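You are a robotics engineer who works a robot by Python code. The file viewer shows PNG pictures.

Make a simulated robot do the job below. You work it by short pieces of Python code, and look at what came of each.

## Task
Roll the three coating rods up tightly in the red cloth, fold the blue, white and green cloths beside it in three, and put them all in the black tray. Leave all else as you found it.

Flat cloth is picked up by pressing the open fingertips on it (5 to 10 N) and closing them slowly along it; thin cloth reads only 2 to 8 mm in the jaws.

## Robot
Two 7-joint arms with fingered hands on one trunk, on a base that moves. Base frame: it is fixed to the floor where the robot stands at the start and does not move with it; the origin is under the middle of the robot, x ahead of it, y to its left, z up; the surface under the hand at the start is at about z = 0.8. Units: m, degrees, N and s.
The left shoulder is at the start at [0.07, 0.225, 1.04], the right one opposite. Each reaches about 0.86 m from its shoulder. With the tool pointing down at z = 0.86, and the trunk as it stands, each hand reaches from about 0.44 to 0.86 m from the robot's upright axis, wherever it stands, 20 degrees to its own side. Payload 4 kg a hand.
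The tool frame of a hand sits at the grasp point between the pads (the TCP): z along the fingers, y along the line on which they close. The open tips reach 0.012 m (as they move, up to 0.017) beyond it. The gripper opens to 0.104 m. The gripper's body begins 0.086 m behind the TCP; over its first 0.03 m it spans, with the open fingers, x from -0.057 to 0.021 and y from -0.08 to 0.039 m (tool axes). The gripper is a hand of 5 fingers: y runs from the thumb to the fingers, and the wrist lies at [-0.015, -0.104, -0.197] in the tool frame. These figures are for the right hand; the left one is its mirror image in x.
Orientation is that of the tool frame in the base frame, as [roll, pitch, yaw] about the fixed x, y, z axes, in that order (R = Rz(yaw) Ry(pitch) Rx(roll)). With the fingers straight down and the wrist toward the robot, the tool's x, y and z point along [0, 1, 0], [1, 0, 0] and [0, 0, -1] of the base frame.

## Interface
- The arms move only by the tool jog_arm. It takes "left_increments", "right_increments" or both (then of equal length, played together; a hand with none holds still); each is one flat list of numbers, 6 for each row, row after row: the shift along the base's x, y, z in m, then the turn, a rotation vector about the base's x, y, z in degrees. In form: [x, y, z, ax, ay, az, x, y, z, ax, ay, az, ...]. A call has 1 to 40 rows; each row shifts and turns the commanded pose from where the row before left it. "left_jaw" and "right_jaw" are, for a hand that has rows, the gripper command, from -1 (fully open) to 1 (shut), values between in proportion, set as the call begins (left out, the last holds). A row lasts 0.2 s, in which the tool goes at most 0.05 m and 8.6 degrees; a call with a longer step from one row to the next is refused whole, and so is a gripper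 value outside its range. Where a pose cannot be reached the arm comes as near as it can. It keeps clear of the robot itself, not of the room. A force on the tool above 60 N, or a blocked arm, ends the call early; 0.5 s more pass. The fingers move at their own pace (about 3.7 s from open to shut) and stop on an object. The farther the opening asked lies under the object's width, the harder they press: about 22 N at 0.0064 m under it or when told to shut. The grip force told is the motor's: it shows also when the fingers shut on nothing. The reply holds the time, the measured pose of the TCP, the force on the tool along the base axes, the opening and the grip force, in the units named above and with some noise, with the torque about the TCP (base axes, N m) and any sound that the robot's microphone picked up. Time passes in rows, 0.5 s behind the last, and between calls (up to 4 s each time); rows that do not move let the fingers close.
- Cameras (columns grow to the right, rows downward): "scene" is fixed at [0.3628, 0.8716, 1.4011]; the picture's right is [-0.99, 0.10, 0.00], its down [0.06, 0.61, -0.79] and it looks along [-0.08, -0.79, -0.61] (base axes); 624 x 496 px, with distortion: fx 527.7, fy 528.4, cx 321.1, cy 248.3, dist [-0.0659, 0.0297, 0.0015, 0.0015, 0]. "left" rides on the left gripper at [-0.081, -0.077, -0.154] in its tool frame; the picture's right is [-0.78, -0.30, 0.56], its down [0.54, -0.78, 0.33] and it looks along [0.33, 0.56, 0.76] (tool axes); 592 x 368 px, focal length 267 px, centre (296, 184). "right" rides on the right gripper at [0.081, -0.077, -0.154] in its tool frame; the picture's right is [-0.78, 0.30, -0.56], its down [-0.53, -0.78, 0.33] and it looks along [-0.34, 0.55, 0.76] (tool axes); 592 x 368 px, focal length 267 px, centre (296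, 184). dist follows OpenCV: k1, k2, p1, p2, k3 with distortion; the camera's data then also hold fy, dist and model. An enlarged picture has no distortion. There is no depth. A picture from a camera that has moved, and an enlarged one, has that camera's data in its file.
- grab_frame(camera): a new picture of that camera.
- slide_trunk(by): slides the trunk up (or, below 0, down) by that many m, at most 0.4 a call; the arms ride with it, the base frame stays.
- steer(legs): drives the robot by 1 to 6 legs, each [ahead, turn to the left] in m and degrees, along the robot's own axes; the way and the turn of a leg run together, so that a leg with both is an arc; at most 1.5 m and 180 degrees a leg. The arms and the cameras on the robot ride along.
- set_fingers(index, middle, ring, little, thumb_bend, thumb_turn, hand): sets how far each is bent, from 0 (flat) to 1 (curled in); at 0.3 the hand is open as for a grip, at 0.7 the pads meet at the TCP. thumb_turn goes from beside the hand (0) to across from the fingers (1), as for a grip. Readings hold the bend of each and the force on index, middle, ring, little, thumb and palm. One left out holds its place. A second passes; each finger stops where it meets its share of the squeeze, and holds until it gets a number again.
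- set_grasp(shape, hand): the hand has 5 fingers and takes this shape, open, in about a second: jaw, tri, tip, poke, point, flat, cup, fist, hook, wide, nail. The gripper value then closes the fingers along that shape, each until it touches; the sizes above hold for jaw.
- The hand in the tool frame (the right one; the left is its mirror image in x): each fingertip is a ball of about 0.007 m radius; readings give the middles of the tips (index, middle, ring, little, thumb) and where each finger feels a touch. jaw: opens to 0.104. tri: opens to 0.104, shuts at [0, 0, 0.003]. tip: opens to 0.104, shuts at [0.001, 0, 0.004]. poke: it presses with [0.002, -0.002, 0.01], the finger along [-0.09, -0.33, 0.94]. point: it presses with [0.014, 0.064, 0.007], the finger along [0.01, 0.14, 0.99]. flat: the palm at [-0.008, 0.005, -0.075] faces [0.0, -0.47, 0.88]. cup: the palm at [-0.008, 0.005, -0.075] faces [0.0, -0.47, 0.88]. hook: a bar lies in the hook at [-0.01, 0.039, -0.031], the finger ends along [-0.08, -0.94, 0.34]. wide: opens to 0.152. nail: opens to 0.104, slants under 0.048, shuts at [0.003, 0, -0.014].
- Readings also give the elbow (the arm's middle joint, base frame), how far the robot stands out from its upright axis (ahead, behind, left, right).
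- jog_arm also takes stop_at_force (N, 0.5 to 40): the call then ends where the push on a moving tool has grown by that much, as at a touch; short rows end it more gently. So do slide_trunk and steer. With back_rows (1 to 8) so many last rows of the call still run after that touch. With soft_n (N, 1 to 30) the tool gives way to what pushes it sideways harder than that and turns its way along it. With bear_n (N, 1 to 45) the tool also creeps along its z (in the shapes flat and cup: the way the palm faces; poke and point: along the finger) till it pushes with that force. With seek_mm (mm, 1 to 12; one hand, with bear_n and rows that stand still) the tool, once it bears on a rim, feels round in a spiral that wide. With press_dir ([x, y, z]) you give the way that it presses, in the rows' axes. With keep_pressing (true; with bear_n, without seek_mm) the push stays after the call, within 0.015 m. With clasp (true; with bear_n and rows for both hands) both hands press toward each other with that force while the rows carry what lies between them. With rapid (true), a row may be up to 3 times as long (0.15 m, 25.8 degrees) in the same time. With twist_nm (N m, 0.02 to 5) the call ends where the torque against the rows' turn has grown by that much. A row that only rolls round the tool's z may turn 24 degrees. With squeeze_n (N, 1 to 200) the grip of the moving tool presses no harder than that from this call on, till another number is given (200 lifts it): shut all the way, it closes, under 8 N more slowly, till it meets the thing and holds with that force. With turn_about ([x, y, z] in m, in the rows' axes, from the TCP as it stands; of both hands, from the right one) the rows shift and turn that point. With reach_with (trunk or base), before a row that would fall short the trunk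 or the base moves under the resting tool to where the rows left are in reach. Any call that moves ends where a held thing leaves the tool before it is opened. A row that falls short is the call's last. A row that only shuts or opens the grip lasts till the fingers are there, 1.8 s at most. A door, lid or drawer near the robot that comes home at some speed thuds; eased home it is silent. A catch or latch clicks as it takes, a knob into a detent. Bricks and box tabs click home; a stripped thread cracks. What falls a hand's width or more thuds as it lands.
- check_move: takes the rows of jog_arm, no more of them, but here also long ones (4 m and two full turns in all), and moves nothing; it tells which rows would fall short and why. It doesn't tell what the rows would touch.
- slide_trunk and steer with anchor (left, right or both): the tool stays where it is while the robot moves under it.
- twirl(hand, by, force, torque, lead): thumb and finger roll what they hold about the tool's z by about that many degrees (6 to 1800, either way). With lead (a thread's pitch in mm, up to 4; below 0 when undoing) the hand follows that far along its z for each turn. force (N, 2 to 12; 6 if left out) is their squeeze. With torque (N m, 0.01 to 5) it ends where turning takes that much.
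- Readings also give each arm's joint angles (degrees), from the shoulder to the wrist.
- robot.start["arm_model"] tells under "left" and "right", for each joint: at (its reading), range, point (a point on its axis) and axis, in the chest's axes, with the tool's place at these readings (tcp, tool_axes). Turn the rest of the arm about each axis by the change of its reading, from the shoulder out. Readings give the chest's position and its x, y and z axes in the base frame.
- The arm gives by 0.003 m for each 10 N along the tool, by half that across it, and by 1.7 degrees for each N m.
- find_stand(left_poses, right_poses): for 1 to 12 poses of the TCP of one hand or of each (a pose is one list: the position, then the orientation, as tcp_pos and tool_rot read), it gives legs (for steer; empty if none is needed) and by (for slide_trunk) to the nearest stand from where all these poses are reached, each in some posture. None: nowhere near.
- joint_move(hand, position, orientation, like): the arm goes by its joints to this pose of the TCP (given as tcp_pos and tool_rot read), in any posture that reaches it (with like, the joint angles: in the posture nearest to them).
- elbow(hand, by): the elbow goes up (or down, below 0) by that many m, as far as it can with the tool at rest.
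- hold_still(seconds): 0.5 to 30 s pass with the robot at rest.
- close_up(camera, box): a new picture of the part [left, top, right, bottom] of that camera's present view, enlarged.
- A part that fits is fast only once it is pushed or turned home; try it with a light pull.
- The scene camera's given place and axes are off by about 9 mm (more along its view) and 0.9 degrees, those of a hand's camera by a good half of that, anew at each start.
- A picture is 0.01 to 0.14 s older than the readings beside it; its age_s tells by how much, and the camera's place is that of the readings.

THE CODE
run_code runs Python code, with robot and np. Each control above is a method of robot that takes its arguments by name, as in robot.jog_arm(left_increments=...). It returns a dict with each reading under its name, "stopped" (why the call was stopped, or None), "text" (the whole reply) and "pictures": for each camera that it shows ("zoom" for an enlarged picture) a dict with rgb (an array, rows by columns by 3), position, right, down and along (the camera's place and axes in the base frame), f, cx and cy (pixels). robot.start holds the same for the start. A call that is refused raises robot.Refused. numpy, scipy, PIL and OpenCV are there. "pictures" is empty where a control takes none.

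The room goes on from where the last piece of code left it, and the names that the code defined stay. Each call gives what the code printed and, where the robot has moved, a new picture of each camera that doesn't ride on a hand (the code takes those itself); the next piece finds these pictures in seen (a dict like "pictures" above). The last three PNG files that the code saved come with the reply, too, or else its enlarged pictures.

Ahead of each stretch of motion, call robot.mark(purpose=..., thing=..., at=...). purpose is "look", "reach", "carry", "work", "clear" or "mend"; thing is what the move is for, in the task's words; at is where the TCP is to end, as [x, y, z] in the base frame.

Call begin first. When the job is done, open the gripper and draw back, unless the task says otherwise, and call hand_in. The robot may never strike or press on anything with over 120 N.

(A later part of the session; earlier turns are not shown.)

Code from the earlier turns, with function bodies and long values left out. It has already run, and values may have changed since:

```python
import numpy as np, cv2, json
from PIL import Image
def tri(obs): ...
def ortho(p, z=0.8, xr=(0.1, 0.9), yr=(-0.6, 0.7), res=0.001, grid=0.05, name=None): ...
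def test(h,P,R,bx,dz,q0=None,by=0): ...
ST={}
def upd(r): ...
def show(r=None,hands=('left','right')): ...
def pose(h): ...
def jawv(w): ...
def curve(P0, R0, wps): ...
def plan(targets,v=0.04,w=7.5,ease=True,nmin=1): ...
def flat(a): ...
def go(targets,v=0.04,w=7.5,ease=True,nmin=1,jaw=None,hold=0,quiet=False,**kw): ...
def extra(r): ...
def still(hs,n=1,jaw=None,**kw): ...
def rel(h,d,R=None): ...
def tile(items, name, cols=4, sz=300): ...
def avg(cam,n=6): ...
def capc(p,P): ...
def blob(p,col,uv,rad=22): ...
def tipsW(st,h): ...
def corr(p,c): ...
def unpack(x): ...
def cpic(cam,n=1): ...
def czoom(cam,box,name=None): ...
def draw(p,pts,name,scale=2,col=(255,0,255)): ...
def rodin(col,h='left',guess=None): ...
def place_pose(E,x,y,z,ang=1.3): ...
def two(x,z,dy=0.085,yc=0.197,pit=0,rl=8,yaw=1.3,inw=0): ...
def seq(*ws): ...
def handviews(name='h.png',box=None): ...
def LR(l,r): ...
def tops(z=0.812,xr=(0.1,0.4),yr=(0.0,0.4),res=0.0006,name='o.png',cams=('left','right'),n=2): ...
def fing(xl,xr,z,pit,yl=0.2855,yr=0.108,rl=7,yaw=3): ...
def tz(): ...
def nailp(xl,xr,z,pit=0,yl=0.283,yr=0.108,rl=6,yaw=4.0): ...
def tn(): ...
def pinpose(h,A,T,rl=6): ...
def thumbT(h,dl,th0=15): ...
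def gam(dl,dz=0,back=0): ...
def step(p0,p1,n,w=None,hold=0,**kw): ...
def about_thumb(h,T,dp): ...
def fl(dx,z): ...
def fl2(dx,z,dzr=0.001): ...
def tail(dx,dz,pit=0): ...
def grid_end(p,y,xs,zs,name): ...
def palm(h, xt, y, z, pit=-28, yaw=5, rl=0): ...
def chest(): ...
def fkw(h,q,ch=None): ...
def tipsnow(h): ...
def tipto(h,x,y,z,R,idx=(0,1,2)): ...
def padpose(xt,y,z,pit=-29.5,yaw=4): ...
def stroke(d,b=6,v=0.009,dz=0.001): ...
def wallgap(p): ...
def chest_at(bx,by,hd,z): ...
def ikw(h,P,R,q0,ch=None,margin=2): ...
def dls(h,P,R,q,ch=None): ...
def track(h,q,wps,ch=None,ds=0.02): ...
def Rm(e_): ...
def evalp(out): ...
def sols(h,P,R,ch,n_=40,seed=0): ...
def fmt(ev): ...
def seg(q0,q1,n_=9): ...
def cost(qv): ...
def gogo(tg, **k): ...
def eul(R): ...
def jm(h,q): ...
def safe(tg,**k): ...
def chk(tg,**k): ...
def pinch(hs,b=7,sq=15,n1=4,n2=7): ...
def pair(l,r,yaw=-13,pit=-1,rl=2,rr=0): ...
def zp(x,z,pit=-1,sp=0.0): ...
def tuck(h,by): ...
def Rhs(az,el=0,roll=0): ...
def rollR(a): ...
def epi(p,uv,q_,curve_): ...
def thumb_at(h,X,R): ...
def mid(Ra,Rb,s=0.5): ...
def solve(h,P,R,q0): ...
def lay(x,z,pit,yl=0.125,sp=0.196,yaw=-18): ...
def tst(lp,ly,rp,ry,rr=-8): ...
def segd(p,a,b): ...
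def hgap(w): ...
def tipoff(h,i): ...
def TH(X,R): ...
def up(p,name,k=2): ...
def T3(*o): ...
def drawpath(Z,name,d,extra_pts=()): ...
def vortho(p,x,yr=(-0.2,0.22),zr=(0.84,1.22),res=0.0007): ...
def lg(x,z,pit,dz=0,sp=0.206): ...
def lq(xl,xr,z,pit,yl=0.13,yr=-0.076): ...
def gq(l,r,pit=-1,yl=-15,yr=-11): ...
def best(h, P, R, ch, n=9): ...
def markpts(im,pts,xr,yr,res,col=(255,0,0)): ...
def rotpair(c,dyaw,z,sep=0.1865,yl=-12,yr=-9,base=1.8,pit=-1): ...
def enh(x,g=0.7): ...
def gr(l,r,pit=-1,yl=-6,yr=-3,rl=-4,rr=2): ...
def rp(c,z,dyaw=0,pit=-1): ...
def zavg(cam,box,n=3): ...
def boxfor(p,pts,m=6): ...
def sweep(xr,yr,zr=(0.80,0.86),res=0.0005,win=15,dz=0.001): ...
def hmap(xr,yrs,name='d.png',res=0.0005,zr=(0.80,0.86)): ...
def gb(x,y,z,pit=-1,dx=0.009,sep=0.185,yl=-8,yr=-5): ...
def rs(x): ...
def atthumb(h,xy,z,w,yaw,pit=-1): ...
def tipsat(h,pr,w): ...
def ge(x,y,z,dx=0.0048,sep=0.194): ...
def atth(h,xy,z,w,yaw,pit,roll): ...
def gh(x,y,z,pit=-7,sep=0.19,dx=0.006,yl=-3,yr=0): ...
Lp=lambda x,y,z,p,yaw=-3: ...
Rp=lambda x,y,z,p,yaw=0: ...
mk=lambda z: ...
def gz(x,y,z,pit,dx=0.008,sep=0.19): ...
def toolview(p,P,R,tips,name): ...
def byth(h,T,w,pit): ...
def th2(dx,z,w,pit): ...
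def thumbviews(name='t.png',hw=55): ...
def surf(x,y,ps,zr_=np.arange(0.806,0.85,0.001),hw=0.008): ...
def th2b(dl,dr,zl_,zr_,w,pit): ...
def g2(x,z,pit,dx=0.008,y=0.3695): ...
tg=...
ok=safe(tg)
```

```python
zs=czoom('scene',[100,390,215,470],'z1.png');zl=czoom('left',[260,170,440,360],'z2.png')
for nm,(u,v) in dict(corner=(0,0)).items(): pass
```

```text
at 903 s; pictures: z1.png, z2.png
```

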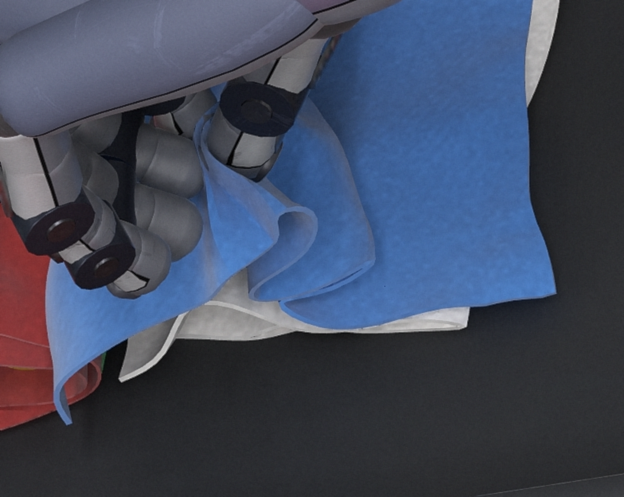

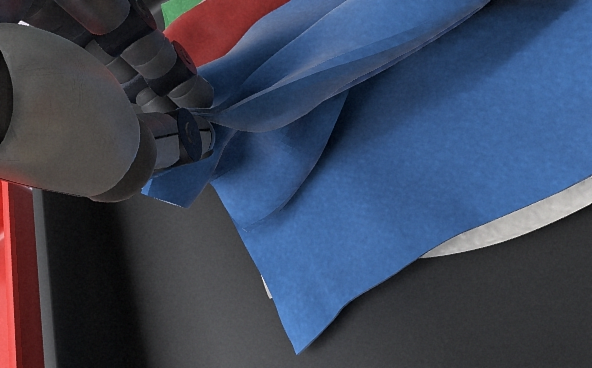

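```python
def g3(l,r,pit): return gr((l[0],0.470,l[1]),(r[0],0.281,r[1]),pit,-3,0,-3,1)
tg=seq(g3((0.558,0.902),(0.561,0.880),-11),g3((0.574,0.926),(0.565,0.888),-11))
ok=safe(tg);print(ok,hgap({h:tg[h][-1] for h in tg}),hgap({h:tg[h][0] for h in tg}))
if ok:
    gogo(tg,v=0.010,hold=1)
    L,Rr=handviews('h.png')
    zs=czoom('scene',[70,350,225,480],'z1.png');zl=czoom('left',[260,170,440,360],'z2.png')
```

```text
left er 0.000 mg 42 j2 wall 0.620 ez 1.11 ey 0.52..0.53 [ 53.  19. -45.  48.  44. -38.   5.]
right er 0.000 mg 20 j2 wall 0.174 ez 1.15 ey 0.03..0.03 [ 60.  -3. -80.  41.  13. -53.  79.]
every row is in reach
True [0.027 0.084 0.083] [0.017 0.081 0.079]
t 904.9 stopped None base [-0.1413, 0.1483, 10.1] chest z 1.3154
  left [0.5738, 0.4696, 0.9263] [169.1, 2.9, 86.8] F [1.2, 0.4, 0.6] w 0.0 g 14.9 ff [0.0, 0.0, 0.1, 0.0, 0.1, 0.0] q [52.5, 18.7, -44.6, 48.4, 43.5, -38.4, 5.0]
  right [0.5658, 0.2808, 0.888] [169.1, -1.1, 89.8] F [-0.8, 0.1, 0.6] w 0.0 g 14.5 ff [0.0, 0.0, 0.0, 0.1, 0.0, 0.0] q [61.0, -3.1, -83.1, 40.4, 15.1, -53.1, 80.1]
at 905 s; pictures: scene, h.png, z1.png, z2.png
```

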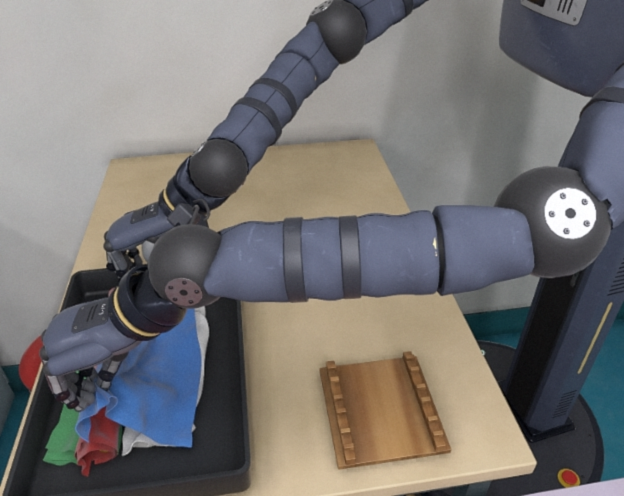

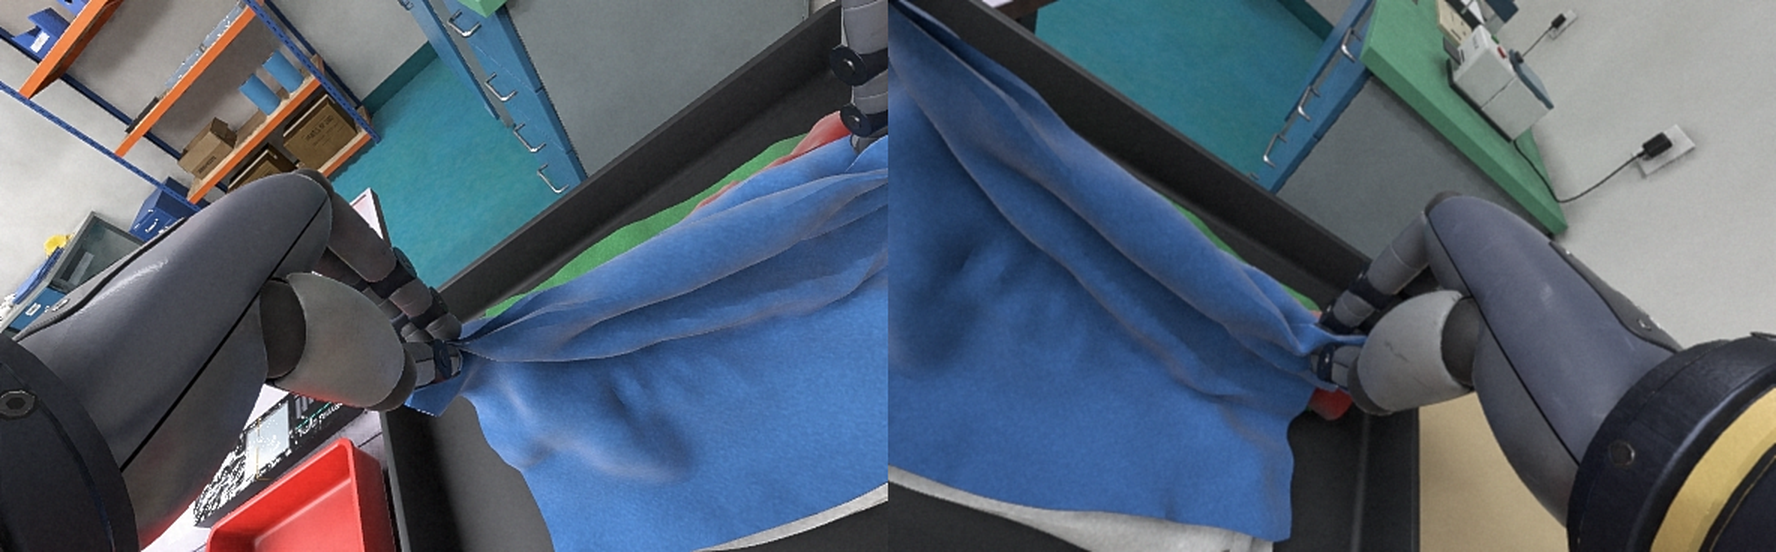

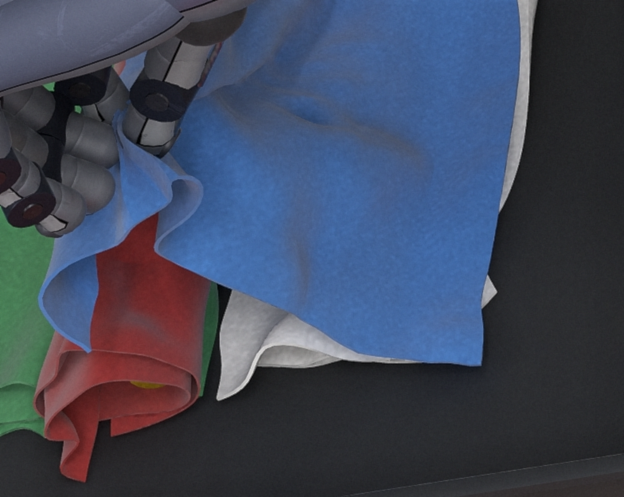

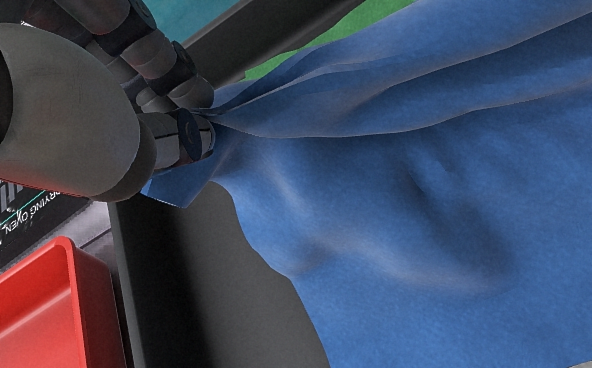

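```python
tg=seq(g3((0.574,0.908),(0.570,0.887),-11),g3((0.564,0.890),(0.568,0.881),-10),g3((0.545,0.873),(0.555,0.871),-10),g3((0.526,0.856),(0.537,0.856),-11))
ok=safe(tg);print(ok,[hgap({h:tg[h][i] for h in tg}) for i in range(4)])
if ok:
    robot.mark(purpose='work',thing='blue cloth',at=[0.531,0.375,0.856])
    gogo(tg,v=0.009,hold=1)
    L,Rr=handviews('h.png')
    zs=czoom('scene',[80,270,240,480],'z1.png')
    a=ortho(L,0.825,(0.42,0.66),(0.17,0.57),0.0006,0.02);b=ortho(Rr,0.825,(0.42,0.66),(0.17,0.57),0.0006,0.02)
    Image.fromarray(np.hstack([a,b])).save('o.png')
```

```text
left er 0.000 mg 40 j2 wall 0.620 ez 1.10 ey 0.51..0.53 [ 42.  22. -45.  54.  39. -32.   9.]
right er 0.000 mg 18 j2 wall 0.174 ez 1.14 ey 0.02..0.04 [ 57.  -2. -85.  44.  11. -55.  85.]
every row is in reach
True [array([0.016, 0.081, 0.08 ]), array([0.012, 0.08 , 0.079]), array([0.013, 0.081, 0.079]), array([0.013, 0.081, 0.079])]
t 907.9 stopped None base [-0.1413, 0.1483, 10.1] chest z 1.3159
  left [0.5256, 0.4704, 0.8552] [169.1, 3.3, 87.3] F [0.6, 1.1, 1.1] w 0.0 g 14.9 ff [0.0, 0.0, 0.0, 0.0, 0.0, 0.1] q [42.9, 22.3, -46.1, 54.1, 39.7, -31.9, 10.0]
  right [0.5368, 0.281, 0.8553] [168.9, -1.0, 90.2] F [0.8, 0.2, 1.0] w 0.0 g 14.9 ff [0.1, 0.1, 0.0, 0.0, 0.1, 0.0] q [56.8, -1.9, -84.4, 44.3, 10.0, -54.4, 84.9]
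at 908 s; pictures: scene, h.png, z1.png, o.png
```

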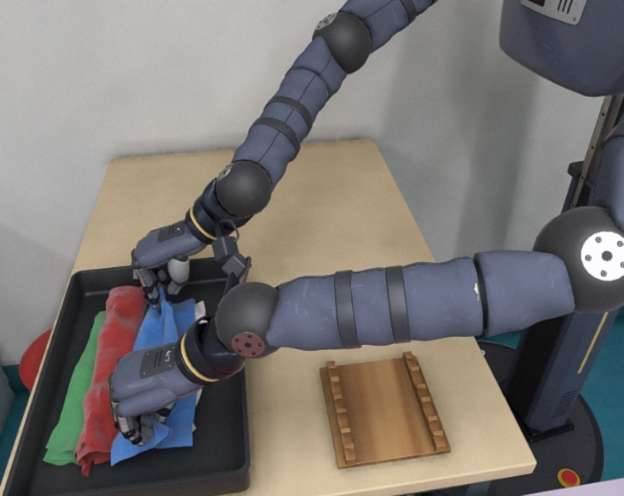

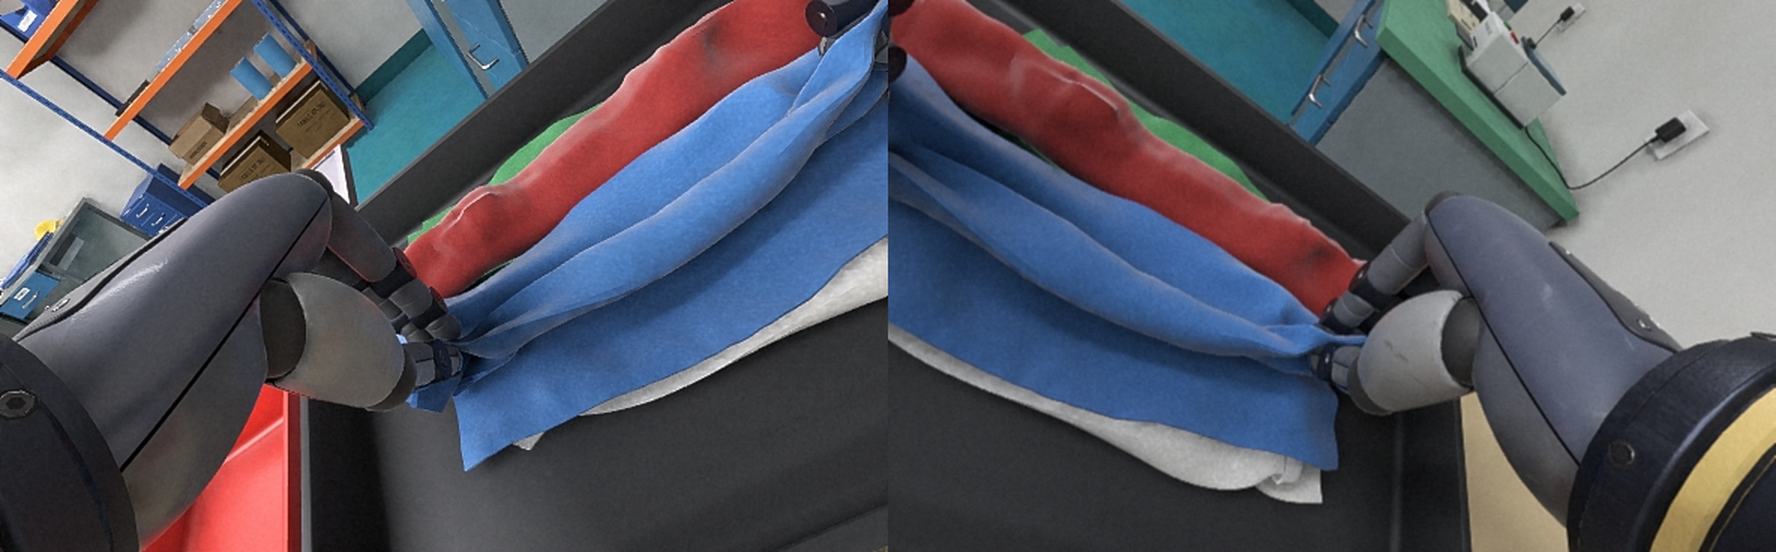

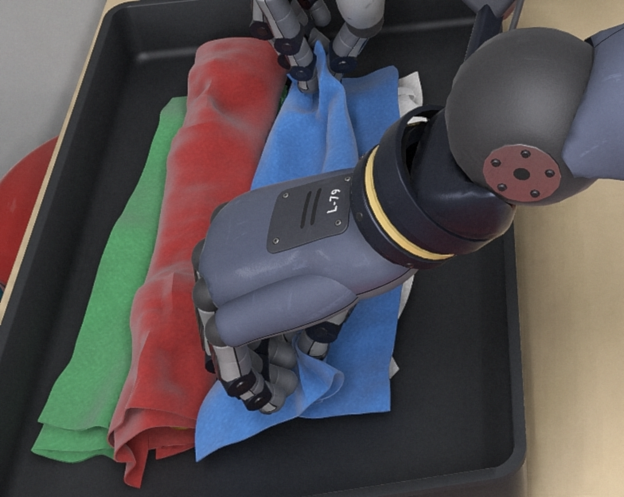

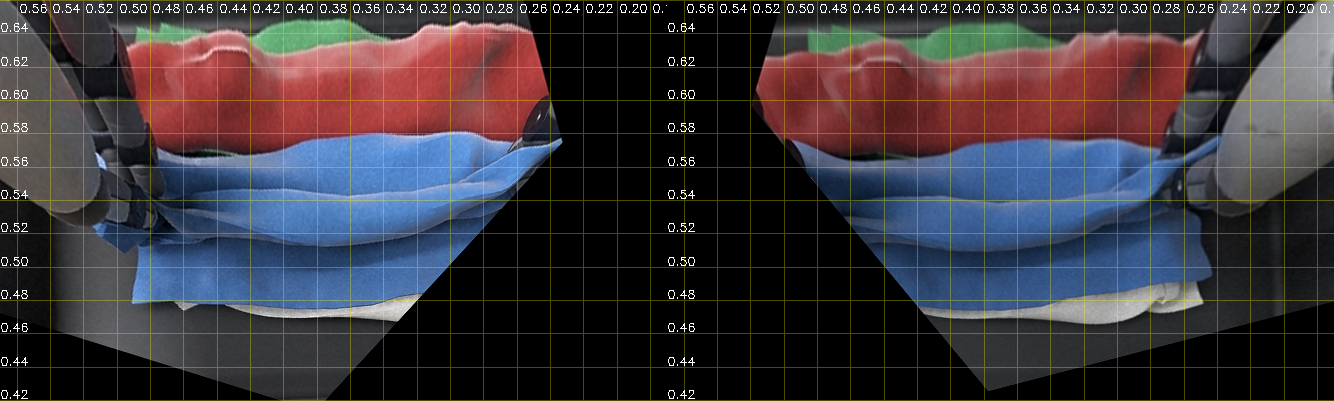

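```python
tg=seq(g3((0.511,0.842),(0.518,0.842),-12))
tg2=seq(g3((0.501,0.844),(0.508,0.844),-12))
ok=safe(seq(g3((0.511,0.842),(0.518,0.842),-12),g3((0.501,0.844),(0.508,0.844),-12)));print(ok)
if ok:
    go(tg,v=0.006)
    robot.mark(purpose='clear',thing='blue cloth',at=[0.505,0.375,0.90])
    j=jawv(0.022)
    gogo(tg2,v=0.0022,ease=False,jaw={'left':j,'right':j})
    L,Rr=handviews('h.png')
    zs=czoom('scene',[80,270,240,480],'z1.png')
    a=ortho(L,0.825,(0.42,0.66),(0.17,0.57),0.0006,0.02);b=ortho(Rr,0.825,(0.42,0.66),(0.17,0.57),0.0006,0.02)
    Image.fromarray(np.hstack([a,b])).save('o.png')
```

```text
left er 0.000 mg 46 j2 wall 0.620 ez 1.08 ey 0.54..0.54 [ 38.  25. -45.  61.  35. -31.  14.]
right er 0.000 mg 22 j2 wall 0.174 ez 1.12 ey 0.01..0.02 [ 54.   1. -86.  52.   6. -59.  90.]
every row is in reach
True
t 909.2 stopped None base [-0.1413, 0.1483, 10.1] chest z 1.3159
  left [0.5108, 0.4697, 0.8417] [168.1, 2.8, 87.2] F [0.6, 1.1, 0.8] w 0.0 g 15.3 ff [0.1, 0.1, 0.1, 0.1, 0.0, 0.1] q [39.4, 23.4, -45.4, 57.2, 36.3, -30.2, 12.4]
  right [0.5182, 0.2806, 0.8424] [167.9, -0.9, 90.2] F [1.5, -0.5, 1.0] w 0.0 g 15.4 ff [0.1, 0.0, 0.0, 0.0, 0.0, 0.0] q [54.5, -0.7, -85.4, 48.2, 6.1, -56.5, 88.6]
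t 910.6 stopped None base [-0.1413, 0.1483, 10.1] chest z 1.3159
  left [0.5009, 0.4705, 0.845] [168.1, 2.9, 86.8] F [-0.9, 1.6, 0.9] w 0.0205 g 0.0 ff [0.0, 0.0, 0.0, 0.0, 0.0, 0.0] q [37.8, 25.2, -44.9, 61.0, 35.7, -31.3, 13.4]
  right [0.5074, 0.282, 0.8435] [167.9, -0.9, 89.7] F [2.4, -1.5, -0.8] w 0.0241 g 0.1 ff [0.0, 0.0, 0.0, 0.0, 0.0, 0.0] q [53.9, 0.1, -85.4, 51.4, 5.3, -59.2, 89.6]
at 911 s; pictures: scene, h.png, z1.png, o.png
```

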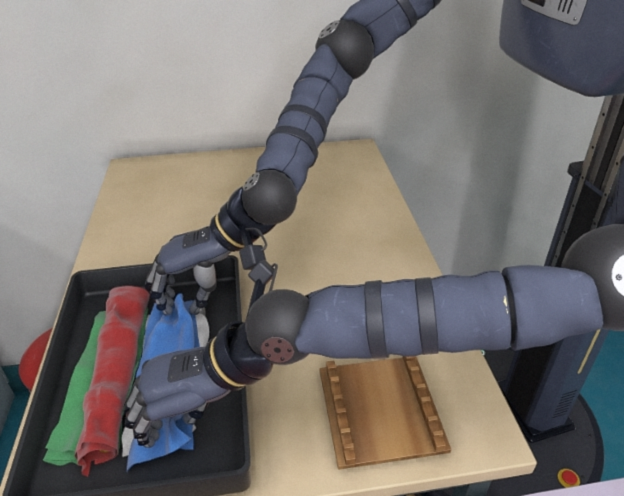

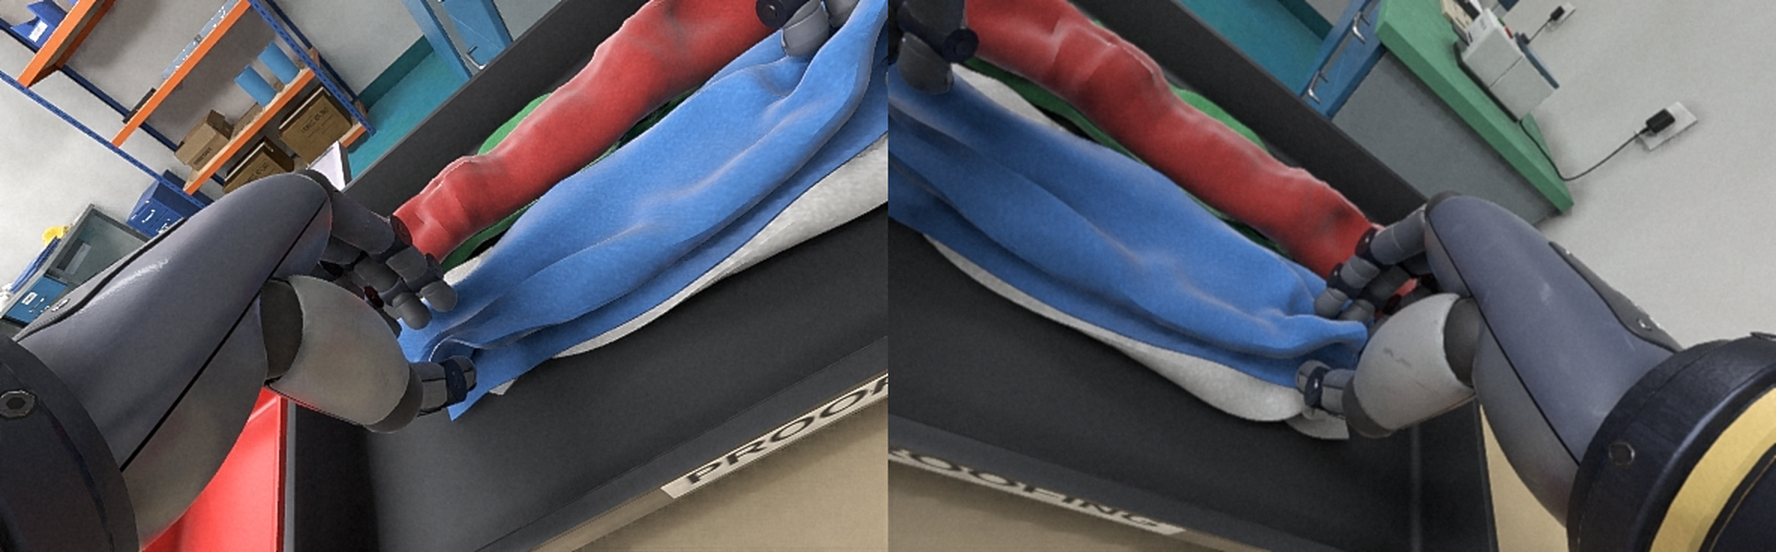

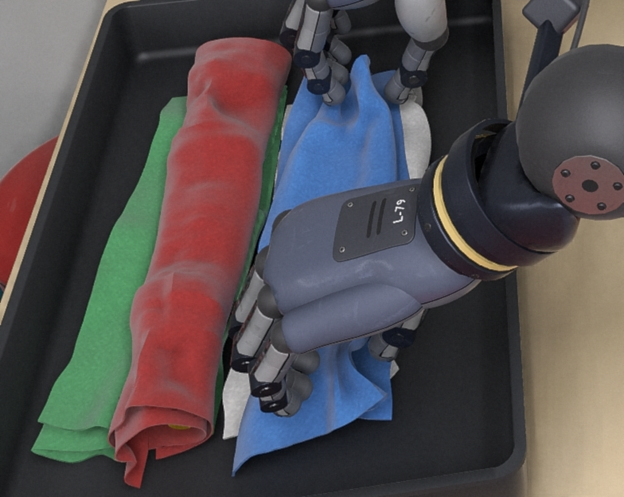

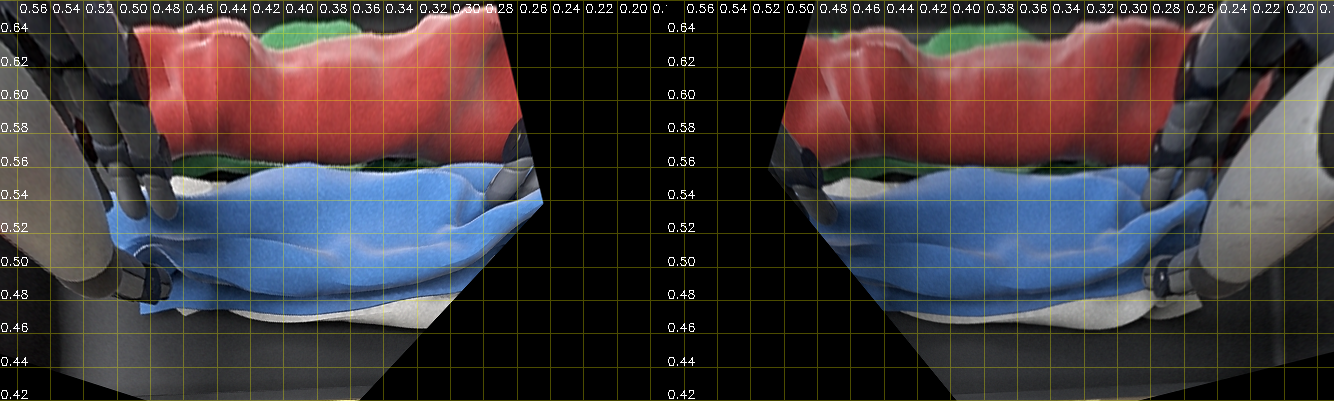

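```python
tg=seq(g3((0.487,0.8435),(0.493,0.8435),-12),g3((0.472,0.846),(0.478,0.845),-12),g3((0.464,0.868),(0.470,0.868),-12),g3((0.45,0.93),(0.458,0.93),-12))
ok=safe(tg);print(ok)
if ok:
    robot.mark(purpose='clear',thing='blue cloth',at=[0.454,0.375,0.93])
    gogo(tg,v=[0.005,0.005,0.01,0.02],hold=1)
    L,Rr=handviews('h.png')
    zs=czoom('scene',[40,270,260,496],'z1.png')
    a=ortho(L,0.825,(0.42,0.66),(0.17,0.57),0.0006,0.02);b=ortho(Rr,0.825,(0.42,0.66),(0.17,0.57),0.0006,0.02)
    Image.fromarray(np.hstack([a,b])).save('o.png')
```

```text
left er 0.000 mg 50 j2 wall 0.620 ez 1.07 ey 0.55..0.59 [ 32.  36. -40.  88.  32. -47.  24.]
right er 0.000 mg 25 j2 wall 0.174 ez 1.11 ey -0.04..-0.00 [ 57.   8. -83.  79.   8. -79.  88.]
every row is in reach
True
t 913.6 stopped None base [-0.1413, 0.1483, 10.1] chest z 1.3156
  left [0.4505, 0.4703, 0.9298] [167.7, 3.4, 86.7] F [-0.4, 1.2, 2.5] w 0.0203 g 0.0 ff [0.0, 0.0, 0.0, 0.0, 0.0, 0.1] q [31.8, 35.8, -39.0, 88.2, 32.2, -46.4, 22.7]
  right [0.4582, 0.2808, 0.9306] [167.9, -0.9, 90.2] F [-0.9, -0.8, -1.7] w 0.0241 g 0.0 ff [0.1, 0.0, 0.0, 0.0, 0.1, 0.0] q [57.4, 8.6, -83.9, 79.1, 8.9, -78.6, 88.3]
at 914 s; pictures: scene, h.png, z1.png, o.png
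```

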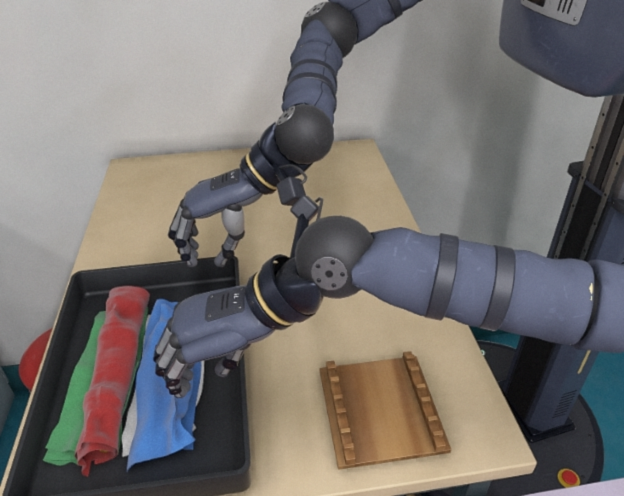

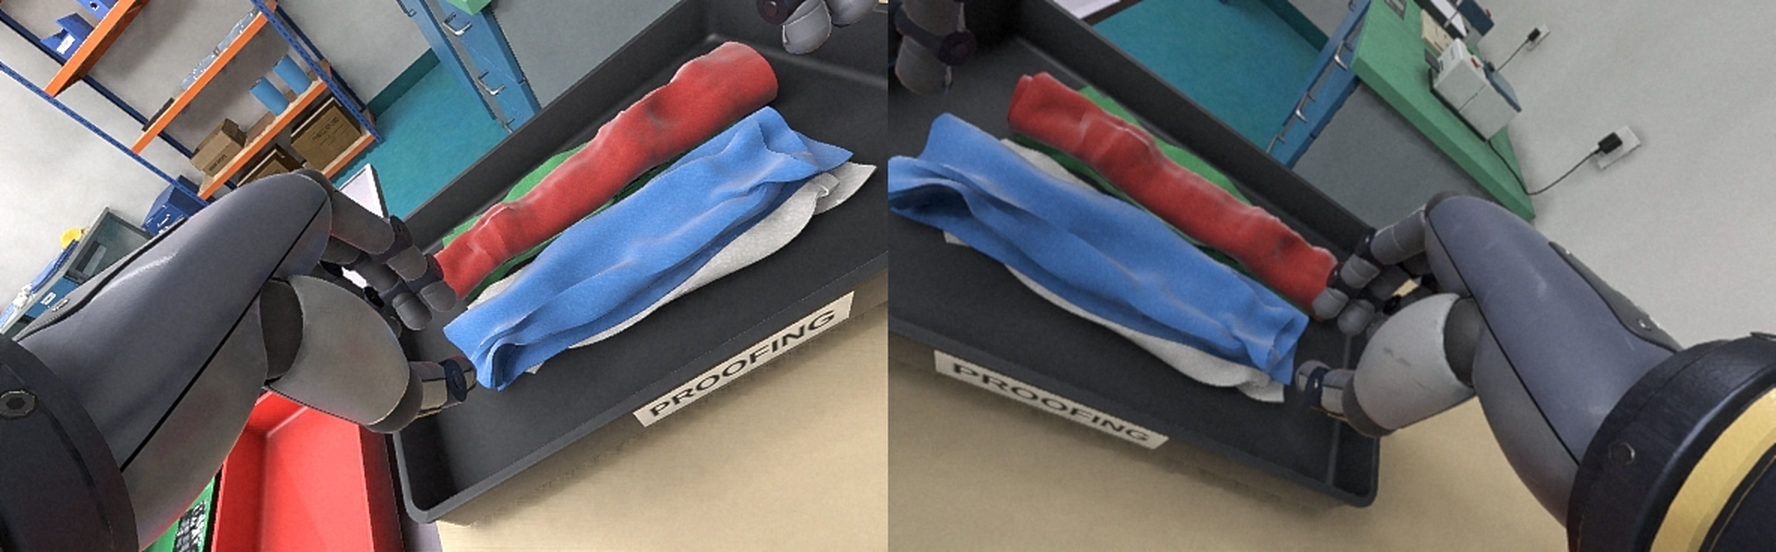

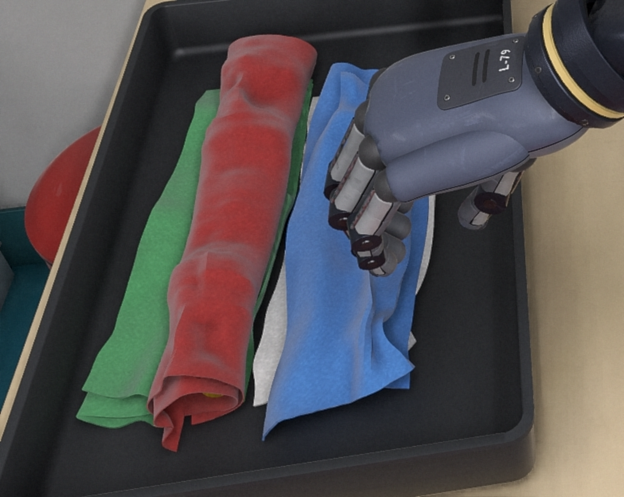

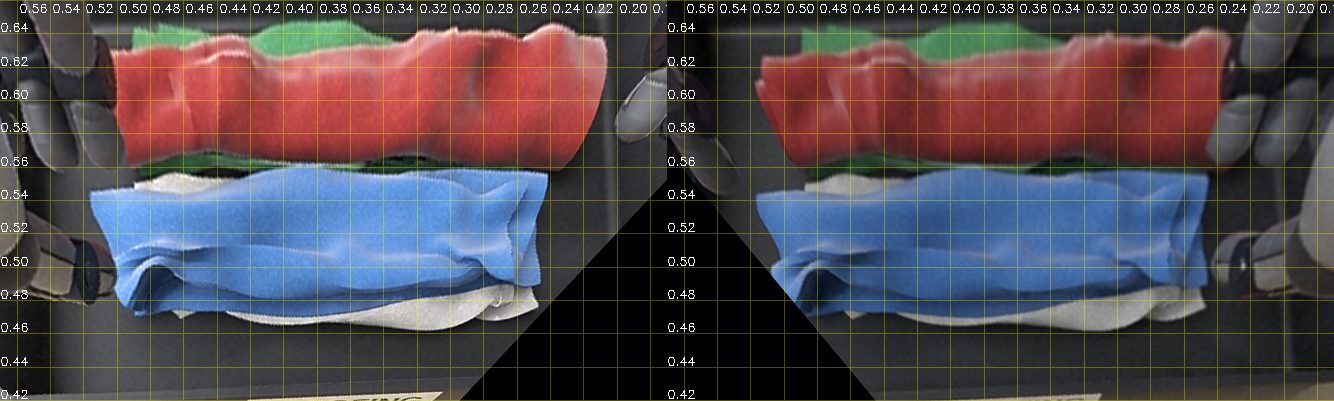

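```python
zl=czoom('left',[280,170,420,280],'z1.png');zr=czoom('right',[170,160,300,280],'z2.png');zs=czoom('scene',[110,390,220,480],'z3.png')
zl2=czoom('left',[460,55,592,175]);zr2=czoom('right',[0,60,130,190])
Image.fromarray(np.vstack([np.hstack([zl['rgb'],zl2['rgb']]),np.hstack([zr2['rgb'],zr['rgb']])])).save('z1.png')
```

```text
at 914 s; pictures: z2.png, z3.png, z1.png
```

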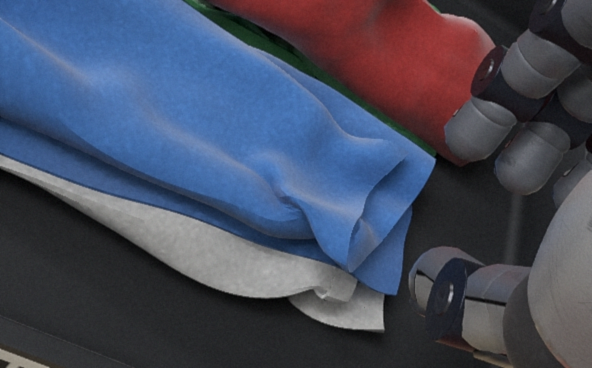

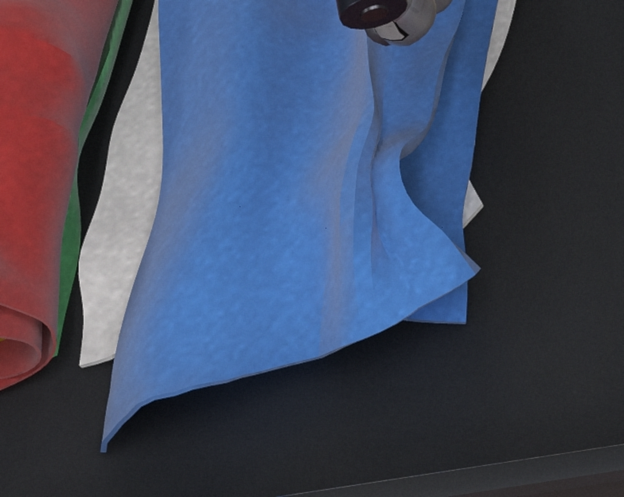

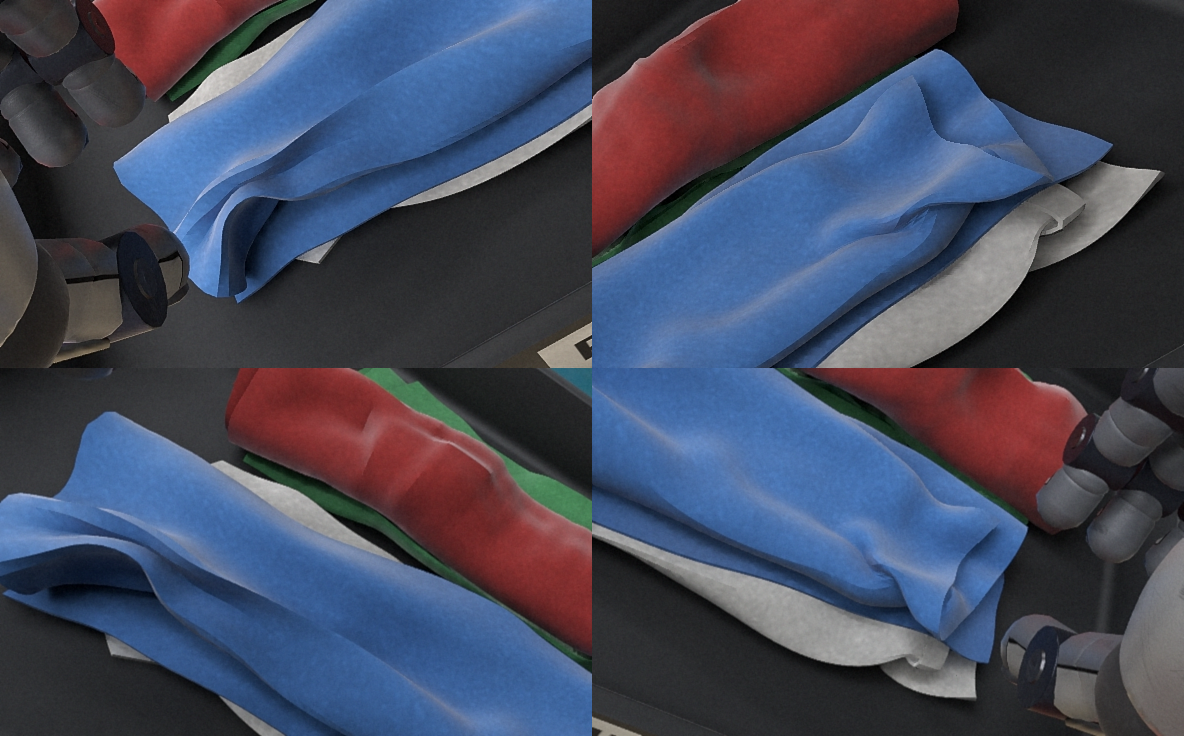

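```python
print('arch',tri([(zl,245,195),(zs,400,160)]),tri([(zl,245,195),(zr2,135,178)]))
print('fold corner',tri([(zl,228,295),(zs,480,268)]))
print('bottom corner',tri([(zl,238,302),(zs,467,323)]))
print('flap corner',tri([(zl,114,162),(zs,104,452)]))
print('R fold corner',tri([(zl2,1050-592,178),(zr,352,268)]))
print('R flap corner',tri([(zl2,915-592,76),(zr,406,157)]))
print('R far fold',tri([(zl2,940-592,50),(zr,436,157)]))
print('R bottom corner',tri([(zl2,1112-592,146),(zr,398,294)]))
print('R white corner',tri([(zl2,1162-592,171),(zr,384,331)]))
```

```text
arch (array([0.49256084, 0.47094501, 0.83639948]), [0.0014635552326417612, 0.001463555232641772]) (array([0.48975493, 0.46868616, 0.84405819]), [0.0007673648702390632, 0.0007673648702392114])
fold corner (array([0.47472523, 0.4920504 , 0.82235839]), [0.0008880380410162594, 0.0008880380410162051])
bottom corner (array([0.47993323, 0.49532757, 0.80633144]), [0.0010288336925233764, 0.001028833692523481])
flap corner (array([0.55441222, 0.52089989, 0.81240894]), [0.0007912179374077388, 0.0007912179374077731])
R fold corner (array([0.48242201, 0.27016418, 0.83865572]), [0.00035750320441499595, 0.000357503204415223])
R flap corner (array([0.53101224, 0.26622994, 0.84498117]), [0.0005956721636695271, 0.0005956721636695089])
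R far fold (array([0.54125623, 0.25212907, 0.83965281]), [0.0009493373826055793, 0.0009493373826055783])
R bottom corner (array([0.49448753, 0.2419131 , 0.81807885]), [0.00024785988951809635, 0.0002478598895179557])
R white corner (array([0.47715593, 0.24512672, 0.82214275]), [0.00021364876224575521, 0.00021364876224568176])
at 914 s; pictures: none, as the robot has not moved
```

```python
def g4(xl,xr,z,pit): return gr((xl,0.470,z),(xr,0.277,z),pit,-3,0,-3,1)
A=g4(0.495,0.503,0.895,-6);B=g4(0.510,0.517,0.858,-3);C=g4(0.510,0.517,0.827,-3)
ok=safe(seq(A,B,C));print(ok,hgap(C))
if ok:
    robot.mark(purpose='work',thing='blue cloth',at=[0.513,0.373,0.827])
    j=jawv(0.028)
    gogo(seq(A,B),v=[0.022,0.014],jaw={'left':j,'right':j},quiet=True)
    go(seq(C),v=0.005,ease=False,stop_at_force=5)
    print(tipsW(ST,'left').round(4).tolist(),tipsW(ST,'right').round(4).tolist())
    L,Rr=handviews('h.png')
    D=g4(0.510,0.517,0.87,-3);E=g4(0.46,0.467,0.94,-9)
    robot.mark(purpose='clear',thing='blue cloth',at=[0.463,0.373,0.94])
    gogo(seq(D,E),v=[0.012,0.025],hold=1)
    L2,R2=handviews('h2.png')
    zs=czoom('scene',[40,270,260,496],'z1.png')
```

```text
left er 0.000 mg 42 j2 wall 0.620 ez 1.09 ey 0.52..0.58 [ 44.  19. -46.  48.  43. -37.   4.]
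right er 0.000 mg 20 j2 wall 0.174 ez 1.13 ey -0.03..0.03 [ 56.  -3. -82.  40.  18. -53.  78.]
every row is in reach
True [0.015 0.085 0.083]
t 918.1 stopped None base [-0.1413, 0.1483, 10.1] chest z 1.3149
  left [0.5095, 0.4696, 0.8279] [176.9, 2.9, 87.0] F [-0.1, -0.4, 2.1] w 0.0286 g 0.1 ff [0.0, 0.0, 0.0, 0.0, 0.0, 0.0] q [43.9, 19.3, -44.6, 48.4, 42.3, -37.9, 4.2]
  right [0.5171, 0.2756, 0.8268] [177.1, -1.1, 90.1] F [-1.8, 0.1, 3.2] w 0.0268 g 0.0 ff [0.0, 0.1, 0.0, 0.0, 0.0, 0.0] q [55.4, -2.9, -81.3, 40.6, 17.8, -53.0, 77.1]
[[0.5301, 0.4621, 0.8253], [0.5313, 0.4797, 0.8238], [0.5322, 0.4963, 0.8271], [0.5351, 0.5118, 0.8389], [0.4879, 0.4712, 0.8232]] [[0.5375, 0.2812, 0.8241], [0.5387, 0.2652, 0.8237], [0.5393, 0.2472, 0.8276], [0.5394, 0.2322, 0.8393], [0.4951, 0.2755, 0.8216]]
t 920.7 stopped None base [-0.1413, 0.1483, 10.1] chest z 1.3155
  left [0.4597, 0.4702, 0.9398] [171.3, 2.9, 87.3] F [-0.5, -0.1, -1.3] w 0.0286 g 0.0 ff [0.0, 0.0, 0.1, 0.0, 0.0, 0.0] q [36.6, 34.8, -41.1, 85.8, 34.8, -51.5, 22.2]
  right [0.4671, 0.2767, 0.9391] [171.0, -1.0, 89.6] F [-1.8, 1.3, -0.2] w 0.031 g 0.1 ff [0.1, 0.1, 0.1, 0.0, 0.0, 0.1] q [59.5, 8.9, -82.7, 77.8, 14.2, -78.2, 85.9]
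at 921 s; pictures: scene, h.png, h2.png, z1.png
```

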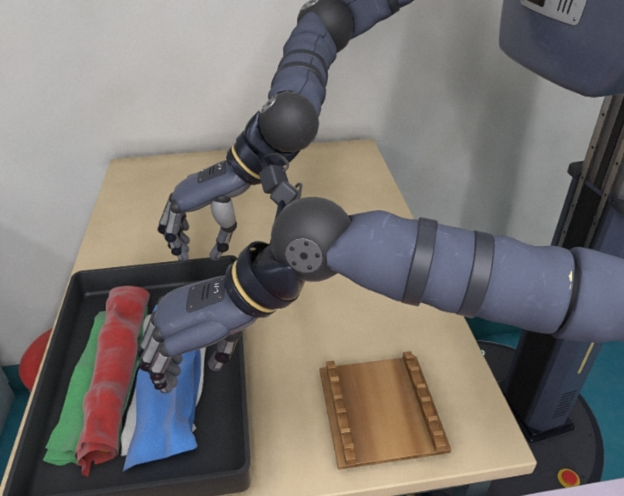

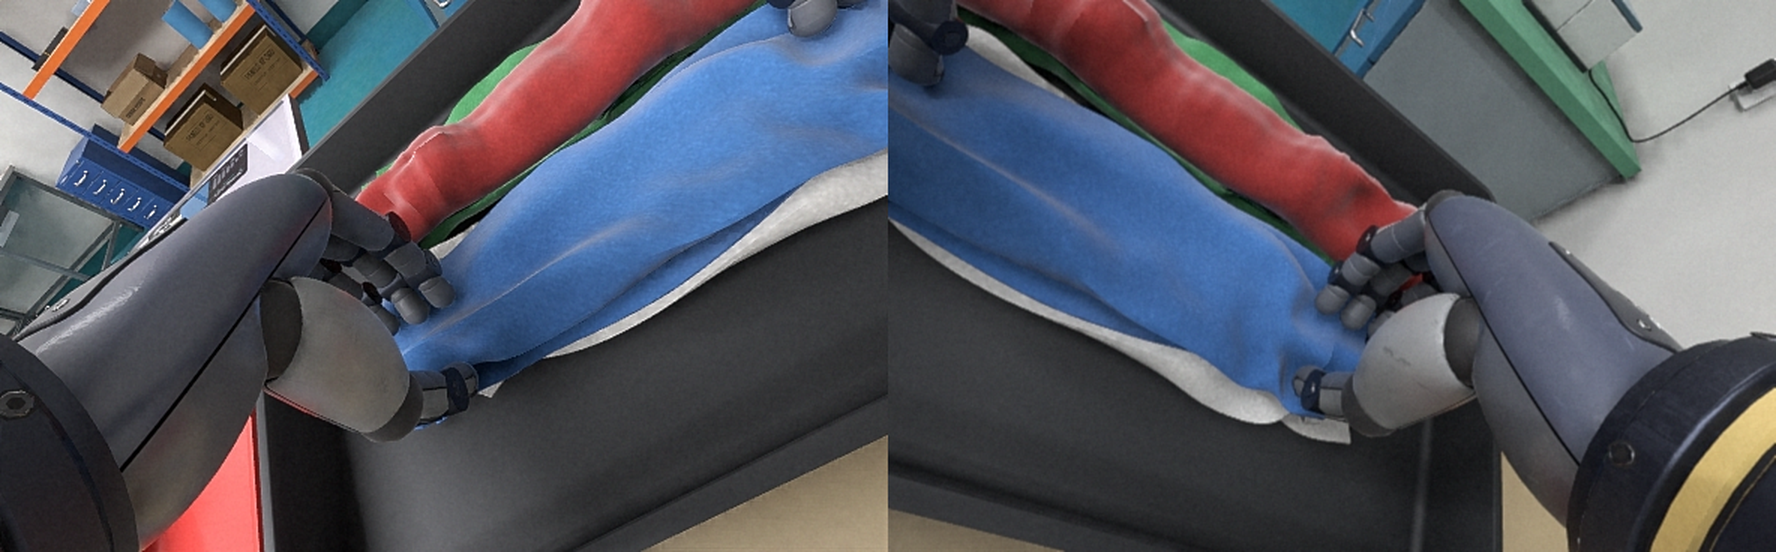

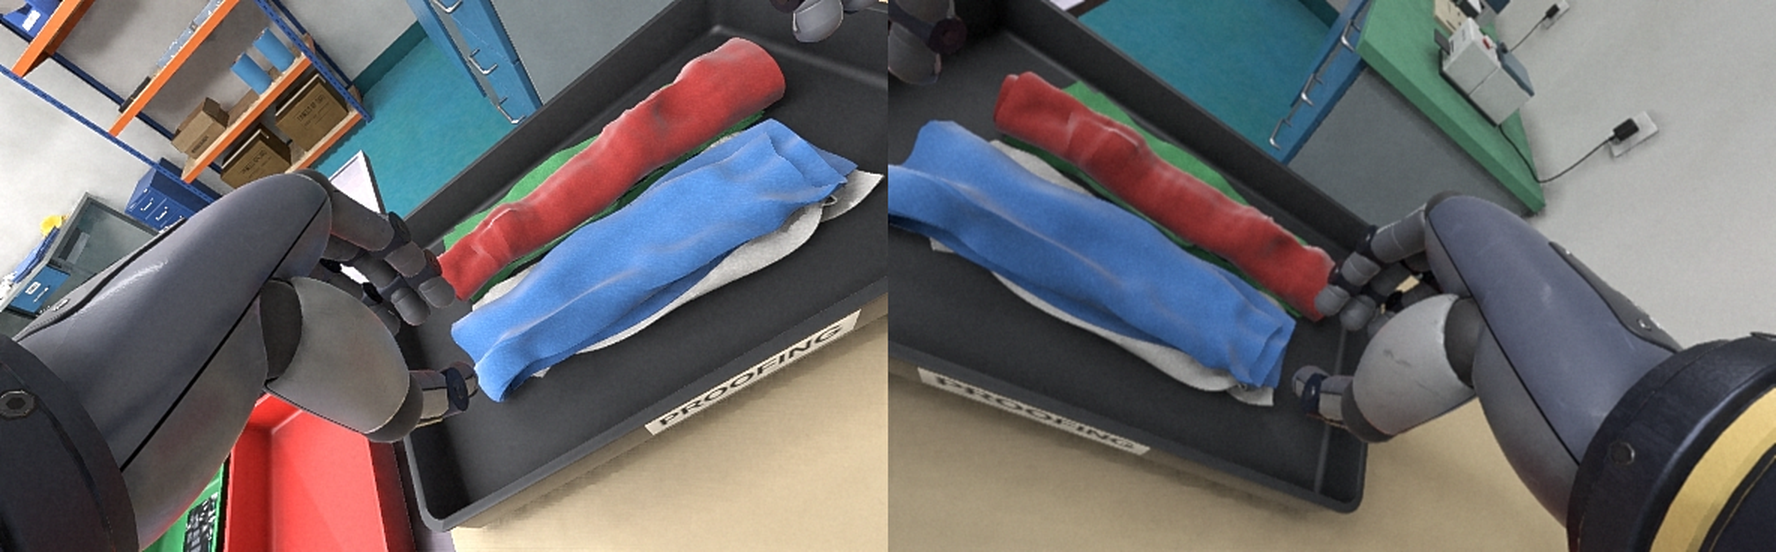

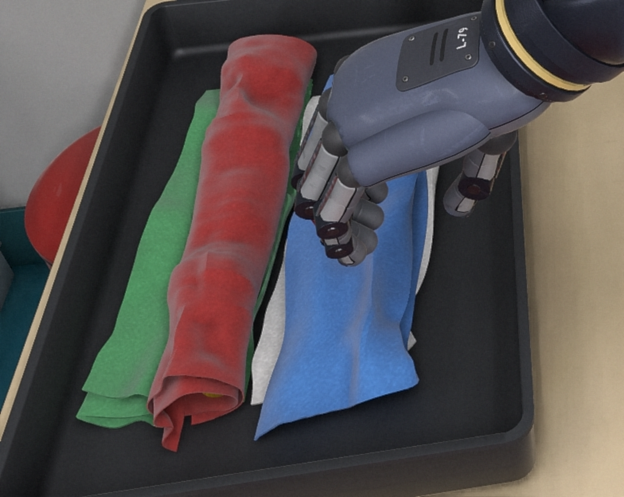

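```python
A=gr((0.40,0.46,0.99),(0.405,0.25,0.99),-10,-3,0,-3,1);B=gr((0.335,0.44,1.03),(0.34,0.19,1.03),-12,-3,0,-3,1)
ok=safe(seq(A,B));print(ok,hgap(A),hgap(B))
if ok:
    robot.mark(purpose='clear',thing='black tray',at=[0.337,0.315,1.03])
    gogo(seq(A,B),v=0.017,jaw={'left':-1,'right':-1},hold=3)
    zs=czoom('scene',[20,250,270,496],'z1.png')
    L,Rr=handviews('h.png')
    a=ortho(zs,0.825,(0.40,0.70),(0.17,0.57),0.0006,0.02);b=ortho(Rr,0.825,(0.40,0.70),(0.17,0.57),0.0006,0.02)
    Image.fromarray(np.hstack([a,b])).save('o.png')
```

```text
left er 0.000 mg 20 j4 wall 0.620 ez 1.10 ey 0.60..0.65 [ 24.  50. -34. 124.  31. -65.  39.]
right er 0.000 mg 10 j6 wall 0.121 ez 1.15 ey -0.13..-0.05 [  59.   25.  -82.  122.   13. -105.   92.]
every row is in reach
True [0.032 0.101 0.1  ] [0.072 0.141 0.14 ]
t 923.8 stopped None base [-0.1413, 0.1483, 10.1] chest z 1.3147
  left [0.3353, 0.4404, 1.0297] [168.2, 2.9, 86.9] F [-0.5, -1.3, 1.1] w 0.0977 g 0.1 ff [0.0, 0.1, 0.0, 0.0, 0.0, 0.0] q [24.4, 49.8, -33.3, 123.5, 31.2, -65.6, 38.4]
  right [0.3397, 0.1899, 1.0305] [167.9, -1.1, 90.2] F [1.1, 1.4, -1.3] w 0.0963 g 0.0 ff [0.0, 0.0, 0.0, 0.0, 0.0, 0.0] q [59.1, 25.2, -82.3, 122.5, 13.0, -105.3, 92.1]
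at 925 s; pictures: scene, z1.png, h.png, o.png
```

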